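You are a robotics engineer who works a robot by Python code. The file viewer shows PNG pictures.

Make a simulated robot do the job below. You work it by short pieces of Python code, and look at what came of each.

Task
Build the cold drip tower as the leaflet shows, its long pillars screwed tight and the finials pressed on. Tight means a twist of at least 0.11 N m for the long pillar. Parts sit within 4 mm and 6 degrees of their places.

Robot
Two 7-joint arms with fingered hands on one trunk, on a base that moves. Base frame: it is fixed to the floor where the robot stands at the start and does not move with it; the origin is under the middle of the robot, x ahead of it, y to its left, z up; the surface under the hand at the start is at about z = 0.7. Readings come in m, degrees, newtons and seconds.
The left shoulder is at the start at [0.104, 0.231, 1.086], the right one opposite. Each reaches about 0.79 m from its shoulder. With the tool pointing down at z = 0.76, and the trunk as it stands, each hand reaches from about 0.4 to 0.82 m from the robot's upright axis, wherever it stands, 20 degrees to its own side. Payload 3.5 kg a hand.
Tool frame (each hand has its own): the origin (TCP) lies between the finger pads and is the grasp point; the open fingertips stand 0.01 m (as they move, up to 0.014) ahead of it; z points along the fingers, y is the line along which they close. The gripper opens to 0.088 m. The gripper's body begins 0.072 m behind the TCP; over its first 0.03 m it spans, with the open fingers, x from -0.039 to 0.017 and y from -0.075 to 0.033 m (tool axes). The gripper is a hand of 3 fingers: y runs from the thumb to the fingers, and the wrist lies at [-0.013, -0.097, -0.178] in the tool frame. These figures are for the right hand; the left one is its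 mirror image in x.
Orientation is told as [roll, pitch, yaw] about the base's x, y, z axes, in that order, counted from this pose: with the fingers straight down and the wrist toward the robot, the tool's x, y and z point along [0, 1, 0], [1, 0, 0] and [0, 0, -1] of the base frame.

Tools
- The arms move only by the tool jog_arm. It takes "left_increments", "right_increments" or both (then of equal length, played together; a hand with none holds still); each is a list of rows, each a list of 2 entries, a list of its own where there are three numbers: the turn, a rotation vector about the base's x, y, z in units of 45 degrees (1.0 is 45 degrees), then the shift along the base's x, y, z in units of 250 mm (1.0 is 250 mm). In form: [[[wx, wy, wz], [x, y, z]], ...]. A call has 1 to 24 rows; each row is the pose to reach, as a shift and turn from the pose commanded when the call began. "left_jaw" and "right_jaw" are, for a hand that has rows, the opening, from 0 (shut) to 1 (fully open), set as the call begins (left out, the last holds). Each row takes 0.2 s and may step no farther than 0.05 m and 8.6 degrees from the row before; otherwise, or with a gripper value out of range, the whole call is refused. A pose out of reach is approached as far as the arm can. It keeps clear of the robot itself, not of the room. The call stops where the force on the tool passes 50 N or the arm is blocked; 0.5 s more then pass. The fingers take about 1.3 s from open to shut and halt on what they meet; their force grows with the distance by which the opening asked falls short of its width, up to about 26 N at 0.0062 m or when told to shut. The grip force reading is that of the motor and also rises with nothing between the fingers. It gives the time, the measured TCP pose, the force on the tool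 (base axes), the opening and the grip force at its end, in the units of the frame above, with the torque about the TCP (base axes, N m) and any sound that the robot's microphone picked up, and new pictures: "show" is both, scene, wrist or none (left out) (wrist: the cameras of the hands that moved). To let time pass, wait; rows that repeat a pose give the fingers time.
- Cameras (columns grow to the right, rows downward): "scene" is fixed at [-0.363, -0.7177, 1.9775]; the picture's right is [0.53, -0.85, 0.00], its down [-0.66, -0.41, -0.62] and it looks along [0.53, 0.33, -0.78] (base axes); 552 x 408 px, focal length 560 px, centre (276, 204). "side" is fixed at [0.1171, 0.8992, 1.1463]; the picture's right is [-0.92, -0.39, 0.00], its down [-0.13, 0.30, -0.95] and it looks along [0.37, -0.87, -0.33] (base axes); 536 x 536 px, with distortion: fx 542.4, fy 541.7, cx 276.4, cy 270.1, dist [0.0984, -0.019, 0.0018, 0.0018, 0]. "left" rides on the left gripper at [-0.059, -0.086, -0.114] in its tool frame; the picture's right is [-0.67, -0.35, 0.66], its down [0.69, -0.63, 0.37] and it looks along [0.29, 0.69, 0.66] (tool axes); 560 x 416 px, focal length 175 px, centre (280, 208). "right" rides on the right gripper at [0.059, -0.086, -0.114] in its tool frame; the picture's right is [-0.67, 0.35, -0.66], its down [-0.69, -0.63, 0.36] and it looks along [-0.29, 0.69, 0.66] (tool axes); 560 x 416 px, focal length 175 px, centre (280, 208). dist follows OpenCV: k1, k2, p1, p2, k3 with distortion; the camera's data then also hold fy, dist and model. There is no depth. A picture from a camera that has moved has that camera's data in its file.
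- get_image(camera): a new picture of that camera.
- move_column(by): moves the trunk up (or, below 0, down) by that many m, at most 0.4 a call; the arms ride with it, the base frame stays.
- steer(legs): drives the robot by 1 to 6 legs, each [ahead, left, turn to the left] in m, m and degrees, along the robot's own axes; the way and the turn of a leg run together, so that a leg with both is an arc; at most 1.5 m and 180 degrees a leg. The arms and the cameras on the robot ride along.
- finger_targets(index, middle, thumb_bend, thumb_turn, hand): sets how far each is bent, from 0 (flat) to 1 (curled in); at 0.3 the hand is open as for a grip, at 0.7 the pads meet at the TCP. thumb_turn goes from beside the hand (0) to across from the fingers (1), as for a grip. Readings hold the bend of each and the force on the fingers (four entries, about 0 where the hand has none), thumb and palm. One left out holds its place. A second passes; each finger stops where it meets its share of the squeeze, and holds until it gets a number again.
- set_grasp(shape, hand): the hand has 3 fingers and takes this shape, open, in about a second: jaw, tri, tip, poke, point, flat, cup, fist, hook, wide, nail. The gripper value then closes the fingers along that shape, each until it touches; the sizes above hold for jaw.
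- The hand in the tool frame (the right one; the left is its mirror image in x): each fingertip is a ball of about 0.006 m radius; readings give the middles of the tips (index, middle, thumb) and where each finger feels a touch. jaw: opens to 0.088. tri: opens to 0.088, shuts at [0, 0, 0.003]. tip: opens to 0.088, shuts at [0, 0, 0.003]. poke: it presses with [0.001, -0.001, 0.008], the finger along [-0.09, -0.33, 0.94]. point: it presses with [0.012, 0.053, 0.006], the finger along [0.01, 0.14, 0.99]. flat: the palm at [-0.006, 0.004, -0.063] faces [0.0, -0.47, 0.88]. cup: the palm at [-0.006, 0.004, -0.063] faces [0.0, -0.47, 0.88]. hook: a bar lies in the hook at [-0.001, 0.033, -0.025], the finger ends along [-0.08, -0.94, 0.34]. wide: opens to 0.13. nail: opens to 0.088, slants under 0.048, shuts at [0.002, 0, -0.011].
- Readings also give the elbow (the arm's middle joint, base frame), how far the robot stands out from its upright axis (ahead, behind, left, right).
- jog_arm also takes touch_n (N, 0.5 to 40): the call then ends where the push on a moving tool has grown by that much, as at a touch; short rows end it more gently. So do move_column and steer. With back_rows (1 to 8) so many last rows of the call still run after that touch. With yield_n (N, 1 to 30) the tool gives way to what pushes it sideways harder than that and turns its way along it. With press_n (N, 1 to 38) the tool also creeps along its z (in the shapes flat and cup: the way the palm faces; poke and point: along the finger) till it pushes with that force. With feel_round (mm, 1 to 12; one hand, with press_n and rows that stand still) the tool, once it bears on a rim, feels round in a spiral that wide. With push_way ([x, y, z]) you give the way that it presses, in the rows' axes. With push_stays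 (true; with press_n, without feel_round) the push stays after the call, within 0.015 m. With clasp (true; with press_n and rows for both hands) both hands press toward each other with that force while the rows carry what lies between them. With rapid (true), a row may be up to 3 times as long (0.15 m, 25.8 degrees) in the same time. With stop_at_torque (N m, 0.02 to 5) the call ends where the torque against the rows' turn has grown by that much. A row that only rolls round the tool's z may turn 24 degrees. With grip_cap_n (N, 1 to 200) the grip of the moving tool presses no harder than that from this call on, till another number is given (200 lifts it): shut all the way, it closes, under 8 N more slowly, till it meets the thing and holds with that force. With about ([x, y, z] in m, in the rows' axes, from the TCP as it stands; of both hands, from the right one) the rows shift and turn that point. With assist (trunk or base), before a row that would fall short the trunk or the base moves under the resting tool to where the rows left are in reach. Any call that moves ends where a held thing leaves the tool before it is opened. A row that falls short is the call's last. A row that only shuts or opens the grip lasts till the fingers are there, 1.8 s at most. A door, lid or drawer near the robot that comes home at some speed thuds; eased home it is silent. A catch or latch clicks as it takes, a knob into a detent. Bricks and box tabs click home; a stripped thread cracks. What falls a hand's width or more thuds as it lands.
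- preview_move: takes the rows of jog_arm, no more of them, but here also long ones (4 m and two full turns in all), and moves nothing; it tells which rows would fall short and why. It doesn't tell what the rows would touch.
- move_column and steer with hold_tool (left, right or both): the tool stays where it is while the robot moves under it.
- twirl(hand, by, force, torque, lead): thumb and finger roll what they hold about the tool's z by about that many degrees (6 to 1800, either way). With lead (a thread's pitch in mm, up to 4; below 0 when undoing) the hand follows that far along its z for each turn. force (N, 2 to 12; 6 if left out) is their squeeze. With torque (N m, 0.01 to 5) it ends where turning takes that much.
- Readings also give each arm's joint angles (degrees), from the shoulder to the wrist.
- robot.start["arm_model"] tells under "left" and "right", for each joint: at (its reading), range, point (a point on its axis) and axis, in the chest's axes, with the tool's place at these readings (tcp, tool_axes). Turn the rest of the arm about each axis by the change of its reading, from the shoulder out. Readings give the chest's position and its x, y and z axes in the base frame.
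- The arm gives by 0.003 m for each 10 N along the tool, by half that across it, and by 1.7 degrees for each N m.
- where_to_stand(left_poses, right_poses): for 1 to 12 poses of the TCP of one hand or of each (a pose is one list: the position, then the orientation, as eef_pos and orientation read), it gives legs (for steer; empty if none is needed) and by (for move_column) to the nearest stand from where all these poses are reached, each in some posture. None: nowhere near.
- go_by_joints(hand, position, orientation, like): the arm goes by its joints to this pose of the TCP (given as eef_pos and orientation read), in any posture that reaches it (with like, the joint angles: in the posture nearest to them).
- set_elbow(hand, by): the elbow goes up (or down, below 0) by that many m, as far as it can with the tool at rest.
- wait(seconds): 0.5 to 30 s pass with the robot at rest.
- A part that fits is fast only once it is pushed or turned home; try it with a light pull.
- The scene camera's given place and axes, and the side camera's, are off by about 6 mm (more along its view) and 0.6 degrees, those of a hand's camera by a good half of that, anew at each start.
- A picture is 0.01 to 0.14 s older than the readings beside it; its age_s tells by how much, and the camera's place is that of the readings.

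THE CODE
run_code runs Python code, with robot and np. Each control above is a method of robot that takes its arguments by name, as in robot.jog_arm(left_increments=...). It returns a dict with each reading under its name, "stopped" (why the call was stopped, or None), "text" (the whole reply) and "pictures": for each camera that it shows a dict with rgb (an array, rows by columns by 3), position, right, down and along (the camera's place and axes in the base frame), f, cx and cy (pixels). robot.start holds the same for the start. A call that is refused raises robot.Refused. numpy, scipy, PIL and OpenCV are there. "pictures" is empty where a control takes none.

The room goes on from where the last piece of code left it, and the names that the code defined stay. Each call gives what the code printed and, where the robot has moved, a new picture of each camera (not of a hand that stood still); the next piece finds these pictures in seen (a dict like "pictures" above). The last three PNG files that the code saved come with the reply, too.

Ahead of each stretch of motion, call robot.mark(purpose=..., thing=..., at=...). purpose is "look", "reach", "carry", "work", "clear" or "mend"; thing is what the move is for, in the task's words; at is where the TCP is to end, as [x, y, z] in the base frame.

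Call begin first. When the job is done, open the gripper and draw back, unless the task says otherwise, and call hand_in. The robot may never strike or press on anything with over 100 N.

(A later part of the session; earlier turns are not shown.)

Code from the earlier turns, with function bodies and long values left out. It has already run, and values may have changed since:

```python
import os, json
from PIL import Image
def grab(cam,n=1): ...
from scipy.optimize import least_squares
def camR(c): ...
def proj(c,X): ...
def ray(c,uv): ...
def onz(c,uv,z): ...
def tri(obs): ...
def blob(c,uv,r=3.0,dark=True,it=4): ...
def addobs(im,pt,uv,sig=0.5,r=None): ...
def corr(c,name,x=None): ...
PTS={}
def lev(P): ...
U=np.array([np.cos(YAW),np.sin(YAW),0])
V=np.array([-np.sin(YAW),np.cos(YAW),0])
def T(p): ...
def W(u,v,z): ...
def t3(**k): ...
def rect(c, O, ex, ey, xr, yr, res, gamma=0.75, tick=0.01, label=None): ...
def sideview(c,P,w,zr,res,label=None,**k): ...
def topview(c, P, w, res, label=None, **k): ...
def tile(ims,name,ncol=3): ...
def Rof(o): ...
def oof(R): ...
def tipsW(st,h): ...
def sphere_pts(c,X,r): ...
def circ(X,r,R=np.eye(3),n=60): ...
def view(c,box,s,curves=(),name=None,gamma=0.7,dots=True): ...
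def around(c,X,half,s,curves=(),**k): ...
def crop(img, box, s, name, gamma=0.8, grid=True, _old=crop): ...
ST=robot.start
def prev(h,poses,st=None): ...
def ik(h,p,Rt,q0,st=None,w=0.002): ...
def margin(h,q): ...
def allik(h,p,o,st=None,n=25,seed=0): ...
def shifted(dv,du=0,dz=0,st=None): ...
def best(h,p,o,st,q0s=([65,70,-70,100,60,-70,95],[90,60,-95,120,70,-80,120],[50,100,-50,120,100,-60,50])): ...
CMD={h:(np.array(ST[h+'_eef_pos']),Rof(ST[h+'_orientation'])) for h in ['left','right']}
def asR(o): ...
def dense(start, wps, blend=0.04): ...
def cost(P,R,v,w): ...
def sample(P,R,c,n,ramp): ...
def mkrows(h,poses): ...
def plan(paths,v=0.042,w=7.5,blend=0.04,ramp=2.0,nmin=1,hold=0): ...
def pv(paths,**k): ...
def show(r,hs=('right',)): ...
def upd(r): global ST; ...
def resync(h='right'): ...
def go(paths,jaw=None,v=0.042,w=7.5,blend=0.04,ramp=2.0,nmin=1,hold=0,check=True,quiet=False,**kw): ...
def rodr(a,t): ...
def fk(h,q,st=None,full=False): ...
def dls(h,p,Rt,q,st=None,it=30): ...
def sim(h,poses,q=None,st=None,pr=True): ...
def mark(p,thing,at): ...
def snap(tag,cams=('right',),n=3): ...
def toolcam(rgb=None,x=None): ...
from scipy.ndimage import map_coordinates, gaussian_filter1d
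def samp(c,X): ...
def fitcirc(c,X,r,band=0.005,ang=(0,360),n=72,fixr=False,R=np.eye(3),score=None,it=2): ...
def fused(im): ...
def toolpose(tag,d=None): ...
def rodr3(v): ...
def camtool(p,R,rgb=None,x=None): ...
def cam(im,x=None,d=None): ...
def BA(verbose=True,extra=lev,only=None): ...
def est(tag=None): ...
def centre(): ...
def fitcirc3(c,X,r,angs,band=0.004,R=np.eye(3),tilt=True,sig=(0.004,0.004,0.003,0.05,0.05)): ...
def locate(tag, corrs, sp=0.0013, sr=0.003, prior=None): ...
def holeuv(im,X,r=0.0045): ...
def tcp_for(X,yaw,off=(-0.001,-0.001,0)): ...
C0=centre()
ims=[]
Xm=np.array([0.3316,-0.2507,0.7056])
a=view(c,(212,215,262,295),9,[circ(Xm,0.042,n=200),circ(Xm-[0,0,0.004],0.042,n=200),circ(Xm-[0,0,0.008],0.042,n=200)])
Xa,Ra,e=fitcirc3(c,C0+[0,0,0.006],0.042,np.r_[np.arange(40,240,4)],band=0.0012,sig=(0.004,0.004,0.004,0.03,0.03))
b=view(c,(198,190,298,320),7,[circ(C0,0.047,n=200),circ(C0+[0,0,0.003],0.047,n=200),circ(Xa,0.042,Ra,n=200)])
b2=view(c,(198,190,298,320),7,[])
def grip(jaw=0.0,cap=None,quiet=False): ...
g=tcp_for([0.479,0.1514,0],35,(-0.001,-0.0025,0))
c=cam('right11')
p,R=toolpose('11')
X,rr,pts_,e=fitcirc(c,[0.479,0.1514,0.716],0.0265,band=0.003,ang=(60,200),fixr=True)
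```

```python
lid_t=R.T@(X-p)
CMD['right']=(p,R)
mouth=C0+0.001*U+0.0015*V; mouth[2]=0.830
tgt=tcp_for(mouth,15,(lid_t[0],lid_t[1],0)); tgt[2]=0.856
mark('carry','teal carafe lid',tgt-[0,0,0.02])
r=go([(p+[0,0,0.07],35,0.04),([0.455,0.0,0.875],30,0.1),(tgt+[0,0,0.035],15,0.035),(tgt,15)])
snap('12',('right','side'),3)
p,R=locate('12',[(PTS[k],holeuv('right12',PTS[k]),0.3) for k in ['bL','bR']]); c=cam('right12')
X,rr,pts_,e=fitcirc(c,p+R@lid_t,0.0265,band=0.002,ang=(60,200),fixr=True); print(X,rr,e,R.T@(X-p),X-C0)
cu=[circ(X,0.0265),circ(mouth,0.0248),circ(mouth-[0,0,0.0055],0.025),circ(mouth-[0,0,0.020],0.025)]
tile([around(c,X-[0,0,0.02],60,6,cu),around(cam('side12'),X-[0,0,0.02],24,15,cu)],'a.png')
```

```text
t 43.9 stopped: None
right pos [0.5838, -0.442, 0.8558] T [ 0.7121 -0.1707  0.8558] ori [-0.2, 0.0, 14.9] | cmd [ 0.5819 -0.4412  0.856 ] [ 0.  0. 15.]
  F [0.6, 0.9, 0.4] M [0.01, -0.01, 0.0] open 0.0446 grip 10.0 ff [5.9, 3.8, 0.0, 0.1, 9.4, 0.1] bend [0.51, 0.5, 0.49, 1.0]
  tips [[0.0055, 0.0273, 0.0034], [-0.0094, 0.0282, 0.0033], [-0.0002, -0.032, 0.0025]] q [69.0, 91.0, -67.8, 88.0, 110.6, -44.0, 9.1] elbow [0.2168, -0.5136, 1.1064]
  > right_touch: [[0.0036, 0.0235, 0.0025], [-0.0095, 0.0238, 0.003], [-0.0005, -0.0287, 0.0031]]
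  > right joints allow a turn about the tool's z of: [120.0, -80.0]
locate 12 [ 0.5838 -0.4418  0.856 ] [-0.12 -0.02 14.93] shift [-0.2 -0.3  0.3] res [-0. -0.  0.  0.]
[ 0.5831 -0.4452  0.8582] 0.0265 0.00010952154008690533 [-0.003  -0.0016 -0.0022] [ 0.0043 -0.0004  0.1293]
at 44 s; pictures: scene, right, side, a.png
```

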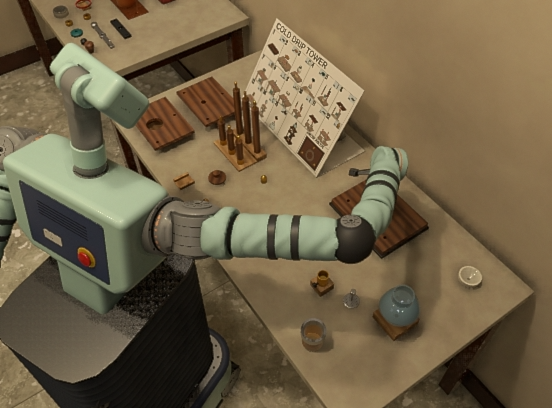

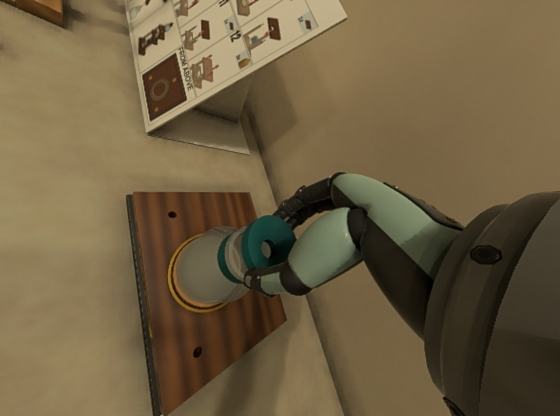

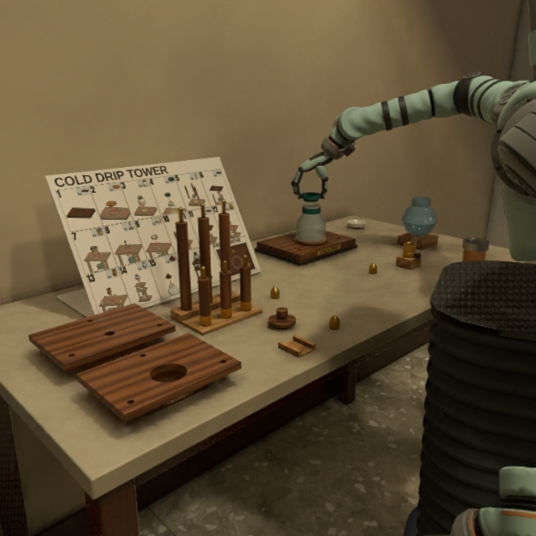

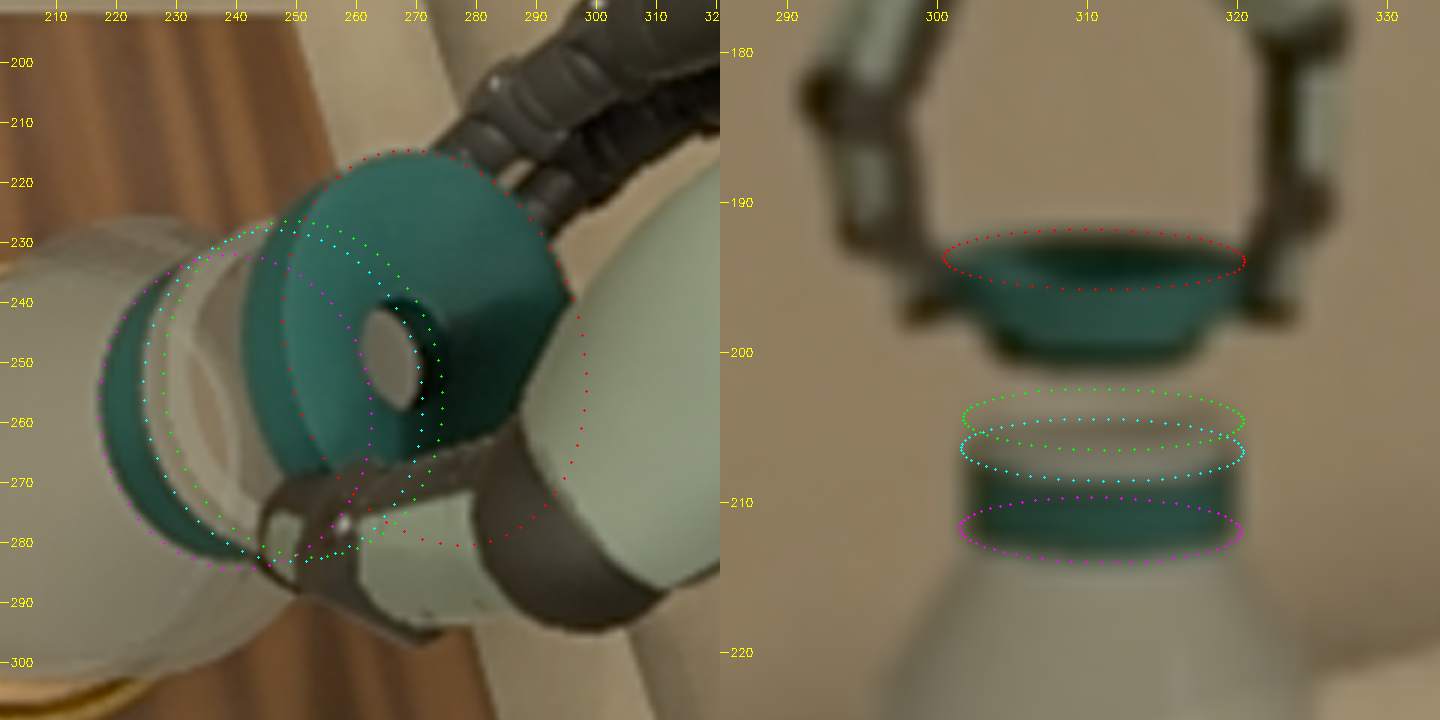

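```python
Rr=CMD['right'][1]; CMD['right']=(p,Rr)
d=np.array([-0.0026,0.0016,0])
r=go([(p+d+[0,0,-0.007],Rr),(p+d+[0,0,-0.026],Rr)],v=0.004,ramp=0,blend=0.002,touch_n=3.5)
snap('13',('right','side'),2)
p,R=locate('13',[(PTS[k],holeuv('right13',PTS[k]),0.3) for k in ['bL','bR']]); c=cam('right13')
X,rr,pts_,e=fitcirc(c,p+R@lid_t,0.0265,band=0.002,ang=(60,200),fixr=True); print(X,rr,e,R.T@(X-p),X-C0)
cu=[circ(X,0.0265),circ(mouth,0.0248),circ(mouth-[0,0,0.0055],0.025),circ(mouth-[0,0,0.020],0.025)]
tile([around(c,X-[0,0,0.02],60,6,cu),around(cam('side13'),X-[0,0,0.02],24,15,cu)],'a.png')
```

```text
t 45.9 stopped: stopped in row 7 (right hand): the force on the tool changed by as much as was asked; the commanded pose now lies on the row's line, as far along as the tool got
right pos [0.5793, -0.4386, 0.8387] T [ 0.7066 -0.1694  0.8387] ori [-0.2, 0.0, 15.0] | cmd [ 0.5793 -0.4386  0.8387] [-0.2  0.  15. ]
  F [0.0, -0.3, 0.4] M [-0.02, 0.02, 0.04] open 0.0449 grip 10.1 ff [6.6, 3.8, 0.1, 0.1, 9.5, 0.0] bend [0.51, 0.5, 0.49, 0.99]
  tips [[0.0052, 0.027, 0.0025], [-0.0094, 0.0282, 0.0033], [0.001, -0.0319, 0.0032]] q [67.1, 90.6, -68.3, 89.0, 108.0, -41.1, 9.7] elbow [0.2116, -0.5133, 1.0994]
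  > right_touch: [[0.004, 0.0243, 0.003], [-0.009, 0.0239, 0.0031], [0.0004, -0.028, 0.0031]]
  > right joints allow a turn about the tool's z of: [120.0, -80.0]
  > stopped in row 7 (right hand): the force on the tool changed by as much as was asked; the commanded pose now lies on the row's line, as far along as the tool got
locate 13 [ 0.5792 -0.4387  0.8386] [-0.12 -0.03 14.99] shift [-0.  -0.5 -0. ] res [ 0.1  0.  -0.1  0. ]
[ 0.5784 -0.4419  0.8408] 0.0265 0.0001001319029433189 [-0.0029 -0.0016 -0.0022] [-0.0003  0.0029  0.1119]
at 46 s; pictures: scene, right, side, a.png
```

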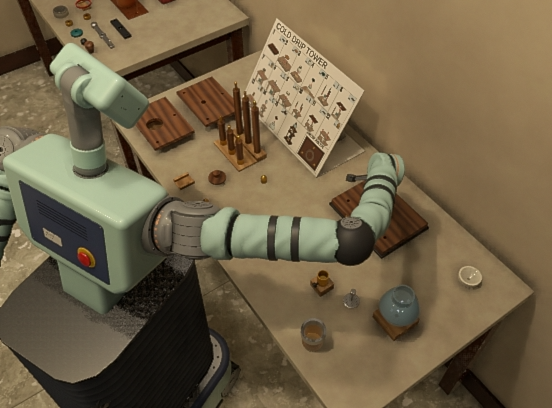

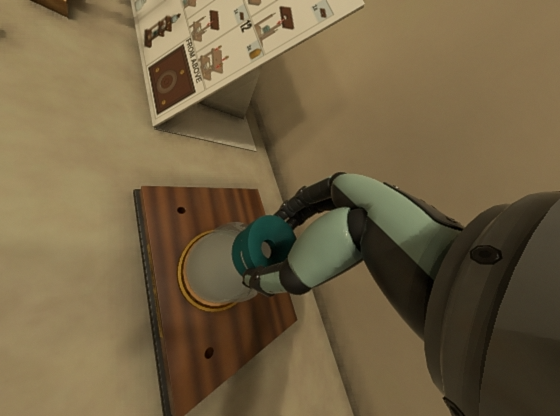

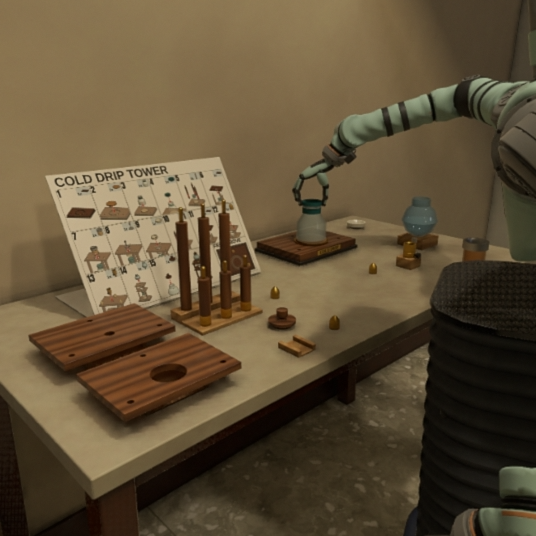

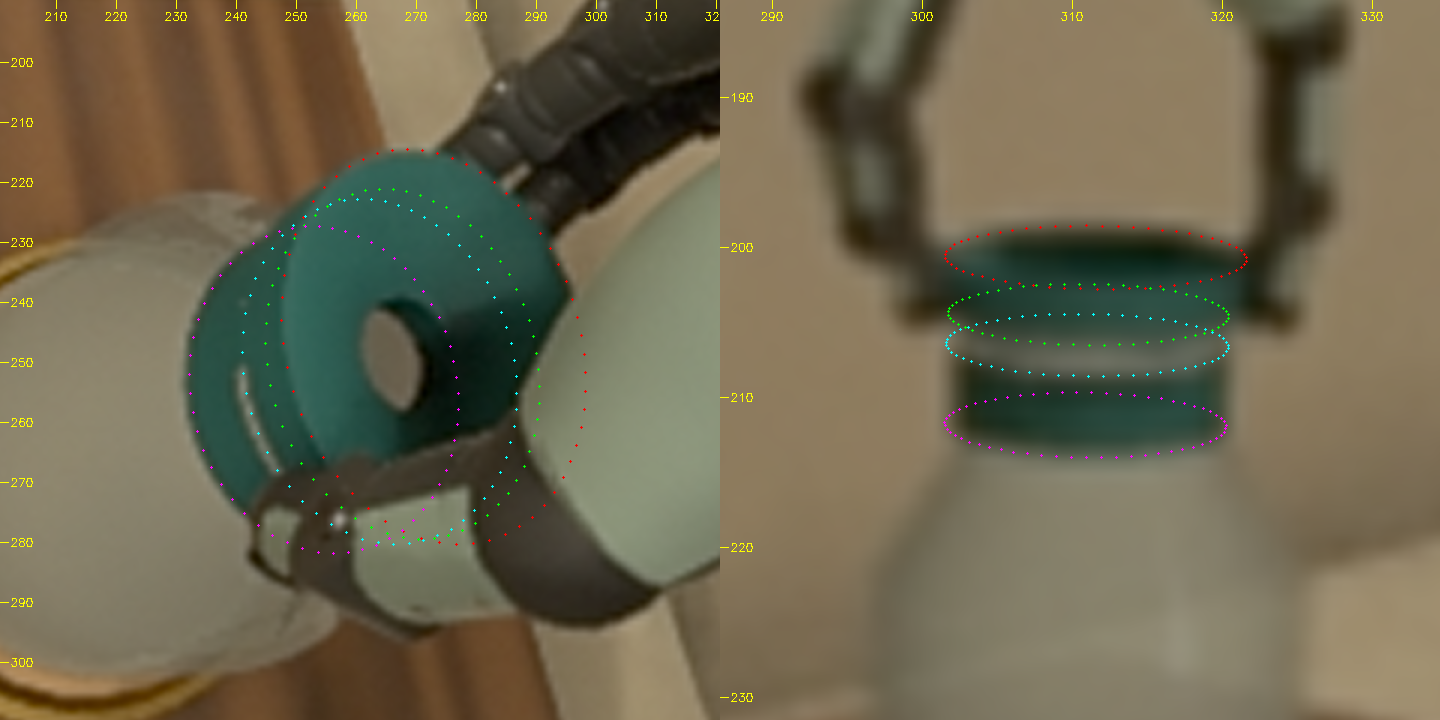

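```python
CMD['right']=(p,R)
mark('clear','teal carafe lid',p+[0,0,0.06])
r=grip(0.8,quiet=True)
pl3=PTS['long3'].copy()
g=tcp_for(pl3,5,(0,-0.001,0)); g[2]=0.95
mark('reach','long pillar',[g[0],g[1],0.882])
r=go([(p+[0,0,0.07],15,0.04),(g+[-0.01,-0.06,0.025],7,0.04),(g,5)],hold=1)
r=upd(robot.set_grasp(shape='tip',hand='right')); show(r)
snap('14',('right','side','scene'),3); c=cam('right14'); p,R=toolpose('14'); print(p,oof(R))
view(c,(150,130,400,360),5,[PTS[k] for k in ['long1','long2','long3','short1','short2','short3','rackFL','rackFR']]+[sphere_pts(c,p+R@np.array(x),0.006) for x in ST['right_fingertips']],name='a.png')
```

```text
t 50.8 stopped: None
right pos [0.6197, -0.0289, 0.9484] T [0.5792 0.2221 0.9484] ori [0.0, 0.1, 5.2] | cmd [ 0.6194 -0.0287  0.95  ] [0. 0. 5.]
  F [-1.1, -0.2, -0.3] M [0.04, 0.02, -0.04] open 0.0715 grip 0.1 ff [0.0, 0.0, 0.0, 0.0, 0.1, 0.0] bend [0.38, 0.38, 0.37, 0.98]
  tips [[0.0052, 0.0407, 0.0032], [-0.0105, 0.0406, 0.0027], [-0.0003, -0.0432, 0.0026]] q [104.7, 42.2, -76.0, 88.9, 89.4, -88.0, 94.6] elbow [0.3944, -0.3062, 1.1263]
  > right joints allow a turn about the tool's z of: [90.0, -110.0]
t 51.7 stopped: None
right pos [0.6198, -0.0292, 0.9485] T [0.5795 0.2219 0.9485] ori [0.0, 0.1, 5.2] | cmd [ 0.6194 -0.0287  0.95  ] [0. 0. 5.]
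  F [0.1, 0.0, 0.6] M [-0.02, -0.01, -0.01] open 0.0863 grip 0.0 ff [0.0, 0.0, 0.0, 0.0, 0.0, 0.1] bend [0.31, 0.92, 0.3, 0.97]
  tips [[-0.0002, 0.0471, 0.0023], [-0.0078, -0.0024, -0.0377], [-0.0005, -0.0502, 0.0015]] q [104.7, 42.2, -76.0, 88.8, 89.4, -88.0, 94.6] elbow [0.3919, -0.306, 1.128]
[ 0.6201 -0.0289  0.948 ] [0.0451 0.1364 5.2273]
at 52 s; pictures: scene, right, side, a.png
```

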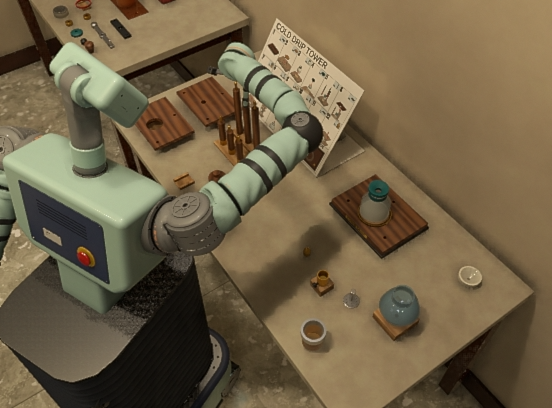

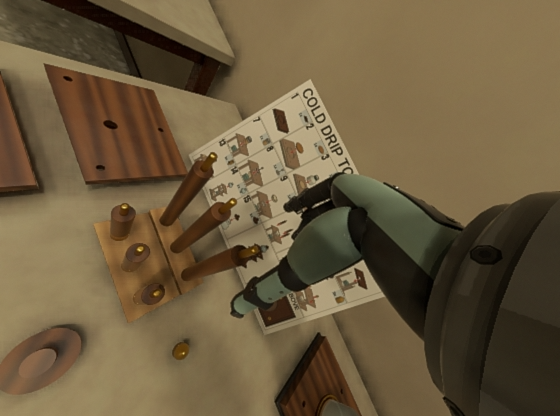

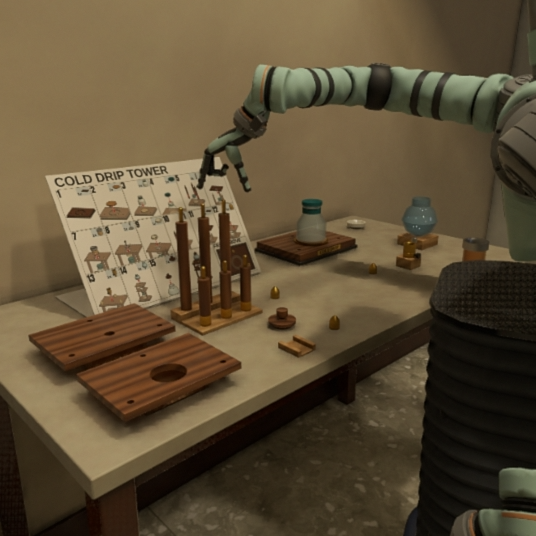

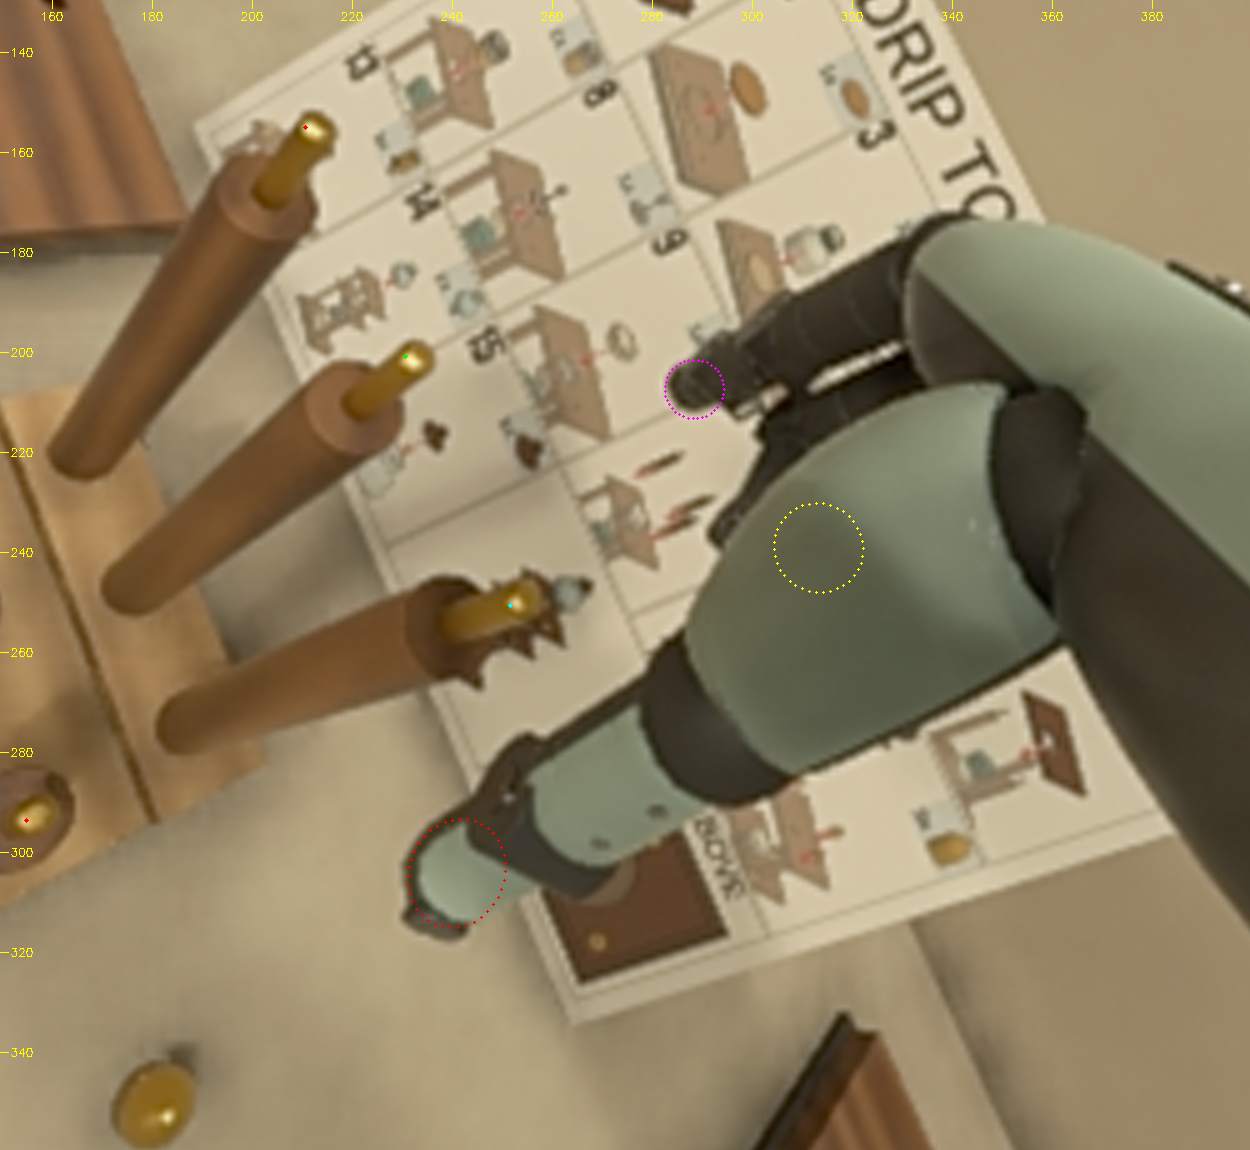

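```python
for k,uv in dict(long1=(211.8,156.0),long2=(231.8,201.8),long3=(253.2,250.2),short3=(155.5,292.8)).items(): addobs('right14',k,uv,0.6)
for k in ['tL','tR','tB']: addobs('right14',k,holeuv('right14',PTS[k]),0.3)
for t in ['10','11']:
    for k in ['mL','mR']:
        try: addobs('right'+t,k,holeuv('right'+t,PTS[k]),0.35)
        except Exception as e: print(t,k,e)
for t in ['5','7','12']:
    for k in ['bL','bR']: addobs('right'+t,k,holeuv('right'+t,PTS[k]),0.3)
r=BA(only=['long1','long2','long3','bL','bR','bB','mL','mR','mB','tL','tR','tB'])
p,R=toolpose('14'); print(p,oof(R),R.T@(PTS['long3']-p))
cs=cam('side14')
b=sideview(cs,p,0.07,(0.91,1.05),0.0002)
Image.fromarray(b).save('a.png')
TL,TR,BR=PTS['lfTL'],PTS['lfTR'],PTS['lfBR']
ex=(TR-TL)/np.linalg.norm(TR-TL); ey=(TR-BR); Hh=np.linalg.norm(ey); ey=ey/Hh; Wd=np.linalg.norm(TR-TL)
def leaf(im,xr=None,yr=None,res=0.0003): return rect(cam(im),TL-ey*Hh,ex,ey,xr or (0,Wd),yr or (0,Hh),res,tick=1)
Image.fromarray(leaf('right14')).save('b.png')
Image.fromarray(leaf('right6')).save('c.png')
```

```text
scene [-0.27 -0.23  0.59] [-2.2  1.6 -1.4] [3.4 3.3 2.6]
side [-0.33 -0.03 -0.  ] [-0.3  1.6 -2. ] [2.  2.  2.5]
left [ 0.44 -0.02 -0.13] [ 0.3 -4.3 -6.1] [1.1 1.4 1. ]
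right [ 0.17 -0.11 -0.08] [ 0.7 -0.3  7. ] [0.5 0.5 0.8]
tag 0 [-0.02  0.01  0.04] [-0.3 -0.3 -0.3]
tag 1 [ 0.09  0.04 -0.04] [0.4 0.  0.2]
tag 10 [-0.11  0.03  0.06] [-0.3  0.  -0.6]
tag 11 [ 0.05 -0.02  0.04] [-0.2  0.1  0.3]
tag 12 [-0.03  0.    0.01] [ 0.  -0.3  0.1]
tag 14 [-0.01 -0.03  0.02] [-0.2  0.2  0.1]
tag 2 [0. 0. 0.] [-0.1  0.  -0. ]
tag 3 [0.01 0.02 0.04] [ 0.2  0.6 -0.1]
tag 5 [ 0.02 -0.   -0.03] [-0.2 -0.1  0.2]
tag 6 [ 0.02  0.03 -0.1 ] [ 0.9 -0.1 -0.1]
tag 7 [-0.    0.01  0.02] [-0.2  0.1 -0.2]
bB [ 0.6451 -0.4738  0.7294] [ 0.781  -0.1752  0.7294] [0.9 0.8 0.9] scene0:0.1 right0:0.1 left0:0.1 side0:0.2
bL [ 0.5826 -0.3614  0.7292] [ 0.6786 -0.0973  0.7292] [0.7 0.6 0.9] scene0:0.1 right0:0.2 left0:0.1 side0:0.0 right3:0.0 right5:0.1 right7:0.1 right12:0.0
bR [ 0.5198 -0.504   0.7292] [ 0.6783 -0.2532  0.7292] [0.7 0.7 0.9] scene0:0.1 right0:0.2 side0:0.1 right3:0.0 right5:0.0 right7:0.0 right12:0.0
long1 [0.6593 0.0624 0.9193] [0.5789 0.3216 0.9193] [1.1 0.8 0.8] scene0:0.3 side0:0.1 right1:0.3 right6:0.3 right14:0.2
long2 [0.6392 0.0168 0.9195] [0.5788 0.2718 0.9195] [1.  0.7 0.8] scene0:0.1 side0:0.2 right1:0.1 right6:0.2 right14:0.3
long3 [ 0.619  -0.0293  0.9194] [0.5787 0.2214 0.9194] [0.9 0.7 0.8] scene0:0.3 side0:0.4 right1:0.2 left0:0.3 right6:0.2 right14:0.4
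mB [0.6049 0.2786 0.7351] [0.4423 0.4979 0.7351] [1.1 1.  1. ] scene0:0.1 side0:0.0 left0:0.1 right6:0.1
mL [0.5426 0.3913 0.735 ] [0.34   0.5761 0.735 ] [1.1 1.2 0.9] side0:0.2 left0:0.1 right10:0.3 right11:0.1
mR [0.4798 0.2483 0.7351] [0.3399 0.42   0.7351] [0.9 0.8 0.9] scene0:0.1 side0:0.1 left0:0.2 right10:0.1 right11:0.0
tB [0.7701 0.2059 0.735 ] [0.6228 0.4976 0.735 ] [1.3 0.9 1. ] scene0:0.0 side0:0.1 left0:0.2 right14:0.2
tL [0.7075 0.3188 0.7351] [0.5202 0.5759 0.7351] [1.3 1.1 1. ] scene0:0.2 side0:0.0 right6:0.1 right14:0.1
tR [0.6447 0.1755 0.7352] [0.5202 0.4193 0.7352] [1.1 0.9 1. ] scene0:0.2 side0:0.1 left0:0.0 right6:0.2 right14:0.1
[ 0.62   -0.0287  0.9481] [0.0332 0.1029 5.2445] [-0.0005 -0.001   0.0286]
at 52 s; pictures: a.png, b.png, c.png
```

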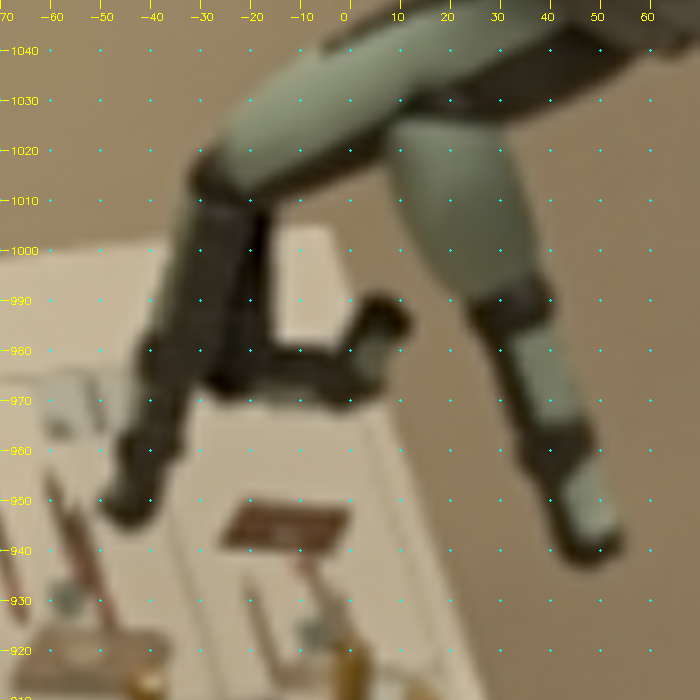

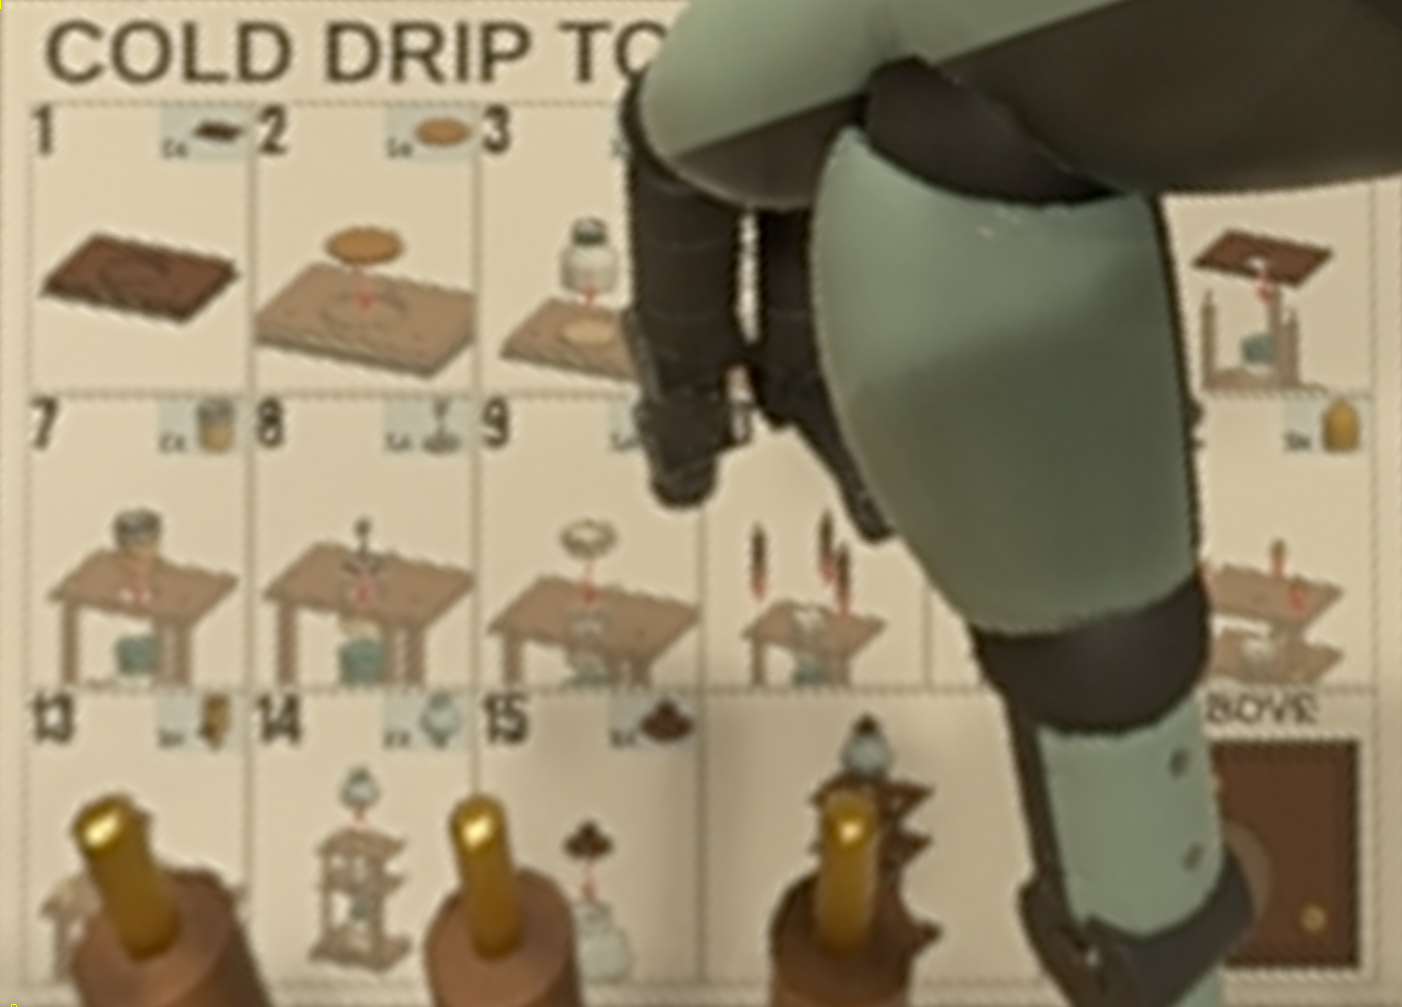

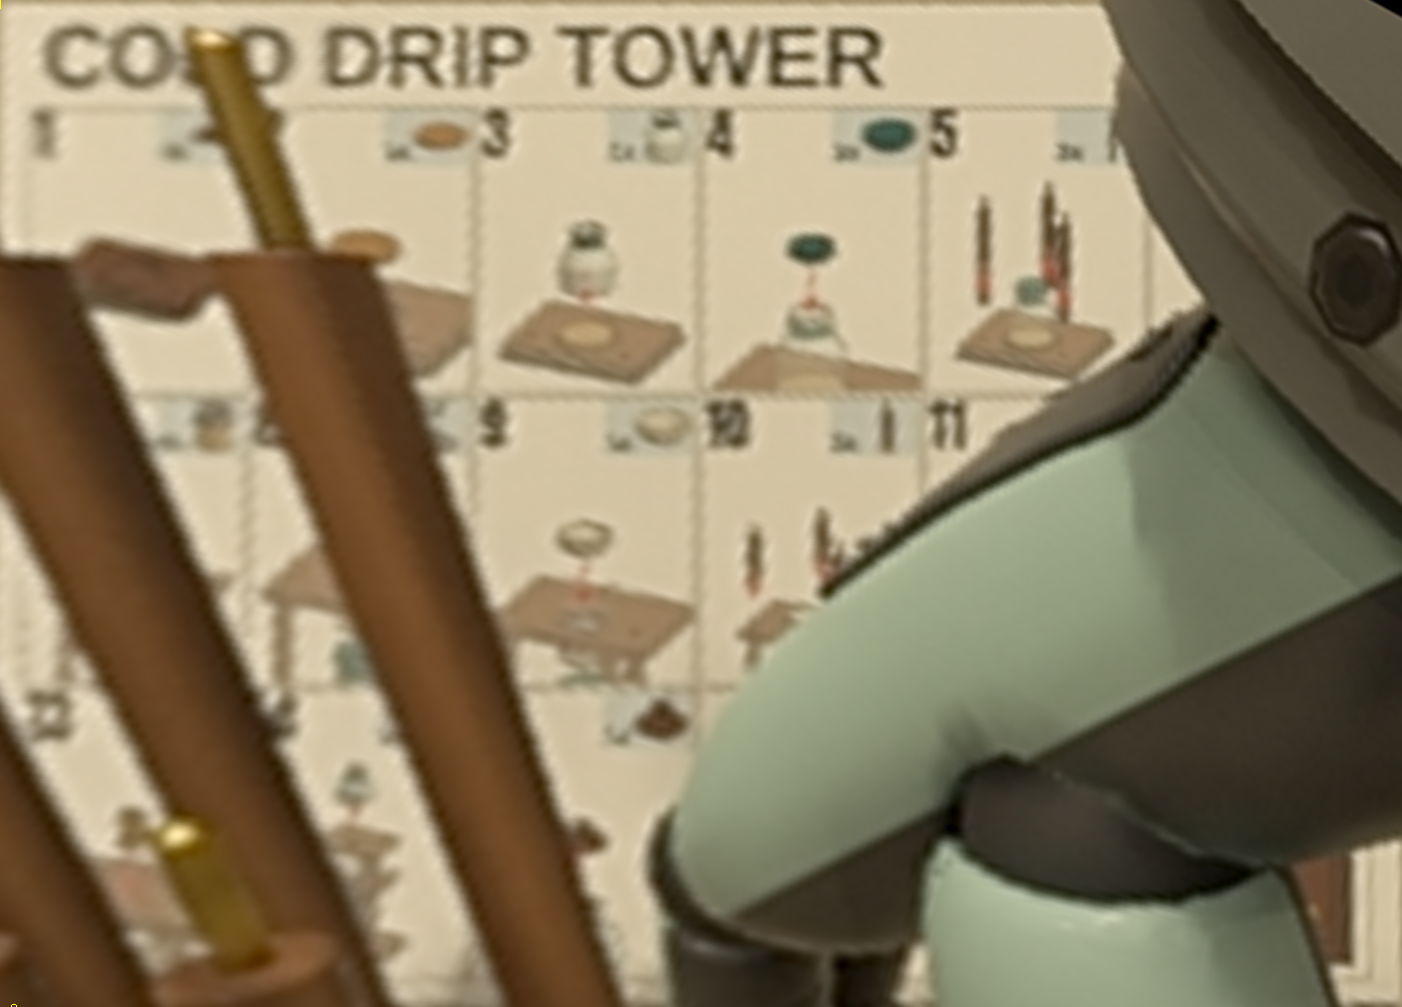

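```python
c=cam('right14'); Xd=onz(c,(297,232),0.974); print('DIP in tool',R.T@(Xd-p))
CMD['right']=(p*0.5+CMD['right'][0]*0.5,CMD['right'][1])
g=tcp_for(PTS['long3'],5,(0.0012,-0.0015,0)); g[2]=0.8894
r=go([(g+[0,0,0.035],5),(g,5)],jaw=0.45,v=0.012,blend=0.005,hold=1)
snap('15',('right','side'),2); c=cam('right15')
p,R=locate('15',[(PTS[k],holeuv('right15',PTS[k]),0.3) for k in ['tR']]+[(PTS[k],blob(c,proj(c,PTS[k])[0],5,dark=False),1.5) for k in ['long1','long2']])
print(R.T@(PTS['long3']-p))
cu=[PTS[k] for k in ['long1','long2','long3']]+[circ([*PTS['long3'][:2],z],0.01) for z in (0.8944,0.7195)]+[sphere_pts(c,p+R@np.array(x),0.006) for x in ST['right_fingertips']]
tile([view(c,(170,130,350,320),4,cu),sideview(cam('side15'),p,0.06,(0.85,0.99),0.0002)],'a.png')
```

```text
DIP in tool [-0.0014  0.0029 -0.0259]
t 53.5 stopped: None
right pos [0.6208, -0.0298, 0.8902] T [0.5806 0.2217 0.8902] ori [0.0, 0.2, 5.2] | cmd [ 0.6206 -0.0304  0.8894] [0. 0. 5.]
  F [0.4, 0.1, -0.1] M [0.01, 0.03, -0.02] open 0.0388 grip 0.0 ff [0.0, 0.0, 0.0, 0.0, 0.1, 0.1] bend [0.52, 0.93, 0.52, 1.0]
  tips [[0.0004, 0.0249, 0.0046], [-0.0082, -0.0028, -0.0395], [0.0004, -0.0261, 0.0033]] q [98.8, 40.7, -77.9, 89.1, 81.3, -83.5, 95.7] elbow [0.3961, -0.3114, 1.0964]
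  > right joints allow a turn about the tool's z of: [90.0, -110.0]
locate 15 [ 0.6214 -0.0303  0.8888] [-0.    0.17  5.12] shift [ 0.6 -0.6 -1.3] res [ 0.1  0.   0.1  0.6 -1.  -0.6]
[ 0.0011 -0.0024 -0.0306]
at 54 s; pictures: scene, right, side, a.png
```

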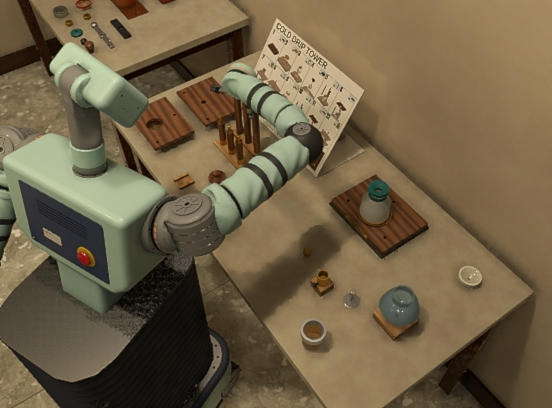

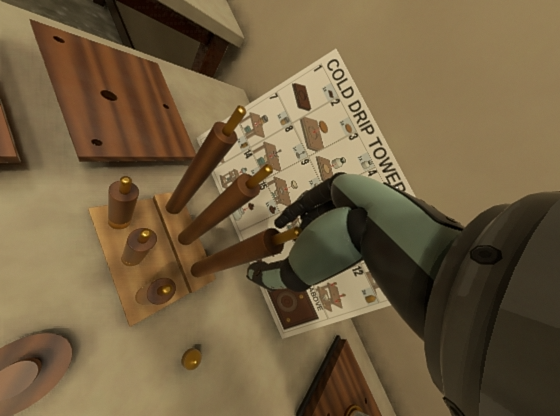

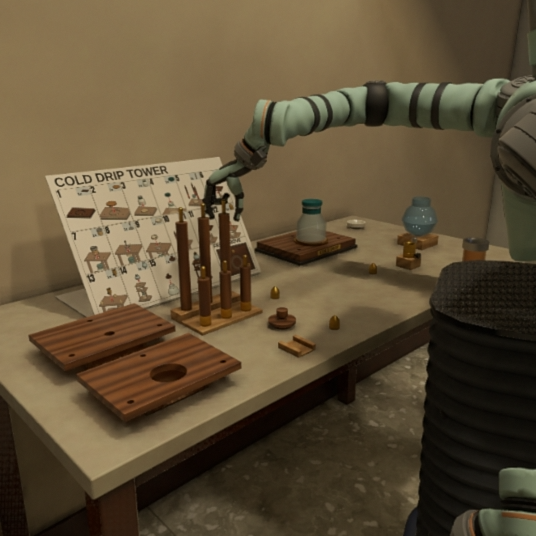

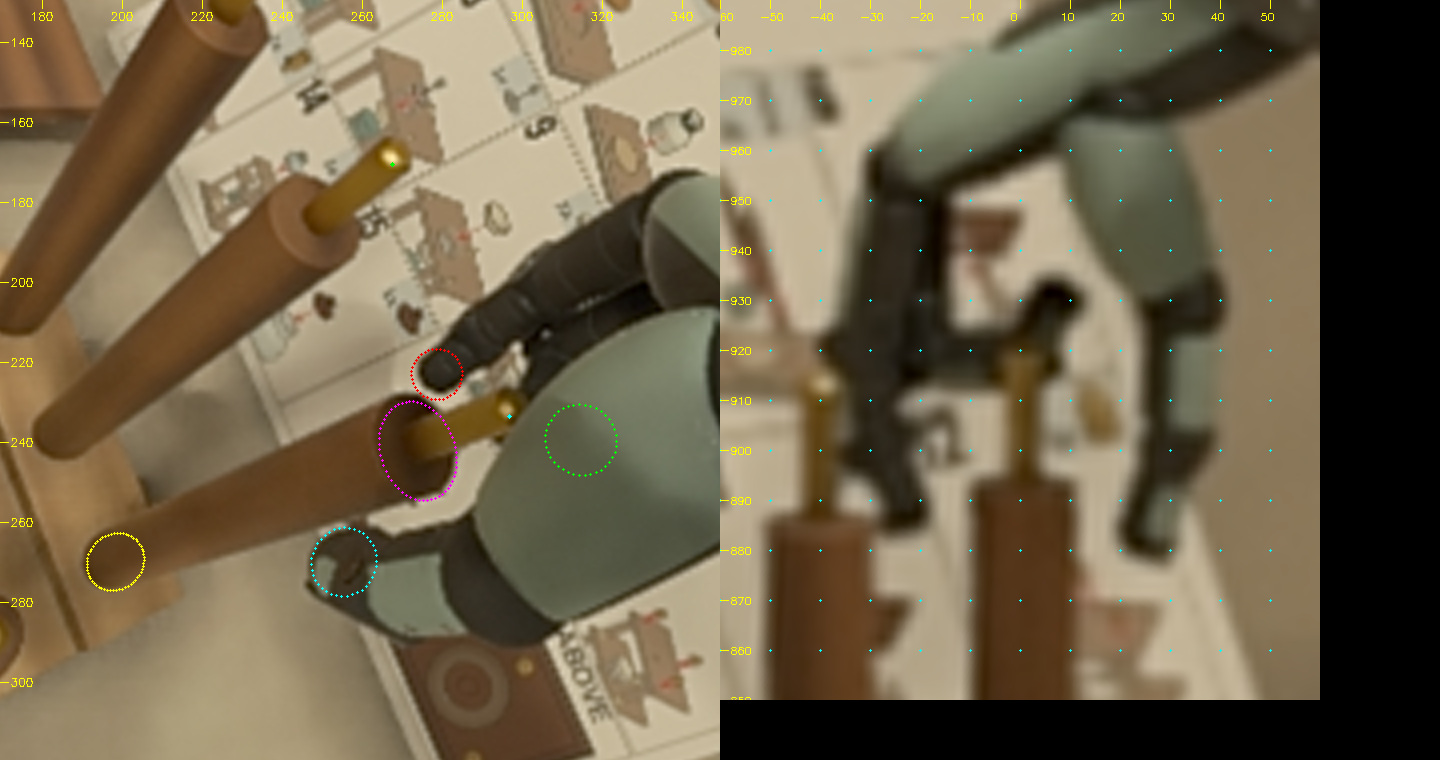

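```python
def edges_cyl(c,A,B,r,fr,band):
    ax=(B-A)/np.linalg.norm(B-A); out=[]
    for f in fr:
        Q=A+f*(B-A); d=Q-c['position']; d=d-(d@ax)*ax; D=np.linalg.norm(d); d/=D; n=np.cross(ax,d)
        for sg in (-1,1):
            re=r/np.sqrt(1-(r/D)**2); ss=np.linspace(re-band,re+band,41)
            s=np.mean([samp(c,Q+dz*ax+np.outer(sg*ss,n)) for dz in (-0.002,0,0.002)],0)
            pxmm=np.linalg.norm(Q-c['position'])/c['f']; sm=max(1,0.5*pxmm/(ss[1]-ss[0]))
            g=np.linalg.norm(gaussian_filter1d(s,sm,axis=0,order=1,mode='nearest'),axis=1); k=np.argmax(g[1:-1])+1
            den=g[k-1]-2*g[k]+g[k+1]; kk=k+(0.5*(g[k-1]-g[k+1])/den if den<0 else 0)
            if 1<k<39: out.append((ray(c,proj(c,Q+sg*np.interp(kk,np.arange(41),ss)*n)[0]),sg,pxmm,f))
    return out
def fitcyl(views,A,B,r=0.01,band=0.005,sig=0.01,sigB=None,verbose=True):
    # views: list of (camera, fractions from A to B); A foot, B top; z of both kept
    A0=np.array(A,float);B0=np.array(B,float);A=A0.copy();B=B0.copy(); x=np.zeros(4+len(views))
    for it in range(3):
        E=[edges_cyl(c,A,B,r,fr,band) for c,fr in views]
        def f(x):
            a=A0+[x[0],x[1],0]; b=B0+[x[2],x[3],0]; ax=(b-a)/np.linalg.norm(b-a); o=[]
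            for i,((c,fr),ee) in enumerate(zip(views,E)):
                for d,sg,px,ff in ee:
                    n=np.cross(ax,d); n/=np.linalg.norm(n); o.append((((c['position']-a)@n)-sg*(r+x[4+i]))/(0.25*px))
            return np.r_[o,x[:2]/sig,x[2:4]/(sigB or sig),x[4:]/0.0005]
        o=least_squares(f,x,loss='cauchy',x_scale=0.001); x=o.x; A=A0+[x[0],x[1],0]; B=B0+[x[2],x[3],0]; band=max(0.003,band*0.7)
    sd=np.sqrt(np.diag(np.linalg.inv(o.jac.T@o.jac)))
    if verbose: print('cyl foot',A,'top',B,'sd',(sd[:4]*1000).round(2),'dr',(x[4:]*1000).round(2),'n',[len(e) for e in E],'med',np.median(np.abs(o.fun)).round(2))
    return A,B
def cylcurves(A,B,r=0.01):
    ax=(B-A)/np.linalg.norm(B-A); e=np.cross(ax,[0,1,0]); e/=np.linalg.norm(e); Rr=np.array([e,np.cross(ax,e),ax]).T
    return [circ(A+f*(B-A),r,Rr,30) for f in (0,0.33,0.66,1)]
P3=PTS['long3']
A,B=fitcyl([(cam('right15'),np.linspace(0.05,0.85,14)),(cam('side15'),np.linspace(0.5,0.92,10))],[*P3[:2],0.7195],[*P3[:2],0.8944])
r=grip(0,12)
p,Rr=CMD['right']
mark('carry','long pillar',PTS['bB']+[0,0,0.185])
r=go([(p+[0,0,0.035],Rr)],v=0.012,ramp=1.5,hold=1)
snap('16',('right','side','scene'),3); c=cam('right16'); p,R=toolpose('16')
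A,B=fitcyl([(c,np.linspace(0.05,0.85,14)),(cam('side16'),np.linspace(0.3,0.9,10))],A+[0,0,0.035],B+[0,0,0.035]); print(R.T@(A-p),R.T@(B-p))
cu=cylcurves(A,B)
tile([view(c,(170,180,320,320),5,cu),sideview(cam('side16'),A,0.04,(0.70,0.99),0.0004),sideview(cam('scene16'),A,0.04,(0.70,0.99),0.0004)],'a.png')
```

```text
cyl foot [ 0.6227 -0.0305  0.7195] top [ 0.6186 -0.0276  0.8944] sd [1.61 0.97 0.51 0.38] dr [0.62 0.59] n [28, 20] med 0.36
t 55.2 stopped: None
right pos [0.6209, -0.0298, 0.8902] T [0.5807 0.2218 0.8902] ori [0.0, 0.1, 5.2] | cmd [ 0.6206 -0.0304  0.8894] [0. 0. 5.]
  F [-0.7, -0.9, 0.4] M [0.04, -0.01, -0.02] open 0.0169 grip 6.1 ff [9.9, 0.1, 0.1, 0.0, 10.0, 0.0] bend [0.63, 0.96, 0.61, 1.0]
  tips [[0.0011, 0.0135, 0.0034], [-0.0083, -0.0032, -0.0436], [0.0001, -0.0154, 0.0029]] q [98.8, 40.7, -77.9, 89.2, 81.3, -83.5, 95.7] elbow [0.3961, -0.3114, 1.0964]
  > left_mean force: [-0.02, -0.06, -0.14]
  > right_mean force: [0.01, 0.15, 0.07]
  > right_touch: [[0.0014, 0.01, 0.003], -, [0.0011, -0.0122, 0.0017]]
  > right joints allow a turn about the tool's z of: [90.0, -110.0]
t 56.6 stopped: None
right pos [0.6206, -0.032, 0.925] T [0.5813 0.2196 0.925 ] ori [0.0, 0.2, 5.2] | cmd [ 0.6206 -0.0304  0.9244] [0. 0. 5.]
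  F [0.1, 0.0, -0.6] M [0.03, 0.0, -0.02] open 0.0162 grip 12.0 ff [9.7, 0.0, 0.1, 0.0, 10.2, 0.0] bend [0.64, 1.0, 0.61, 1.0]
  tips [[0.0, 0.0117, 0.0022], [-0.007, -0.0024, -0.0489], [0.0001, -0.0154, 0.0029]] q [101.9, 41.9, -76.3, 89.3, 86.1, -86.4, 95.0] elbow [0.3954, -0.3114, 1.1123]
  > right_touch: [[0.0015, 0.0093, 0.0026], -, [0.001, -0.0118, 0.0019]]
  > right joints allow a turn about the tool's z of: [90.0, -110.0]
cyl foot [ 0.6175 -0.0333  0.7545] top [ 0.6191 -0.0291  0.9294] sd [1.07 0.62 0.56 0.37] dr [0.82 0.35] n [28, 20] med 0.31
[-0.0021 -0.0021  0.1699] [ 0.0021 -0.0006 -0.005 ]
at 57 s; pictures: scene, right, side
```

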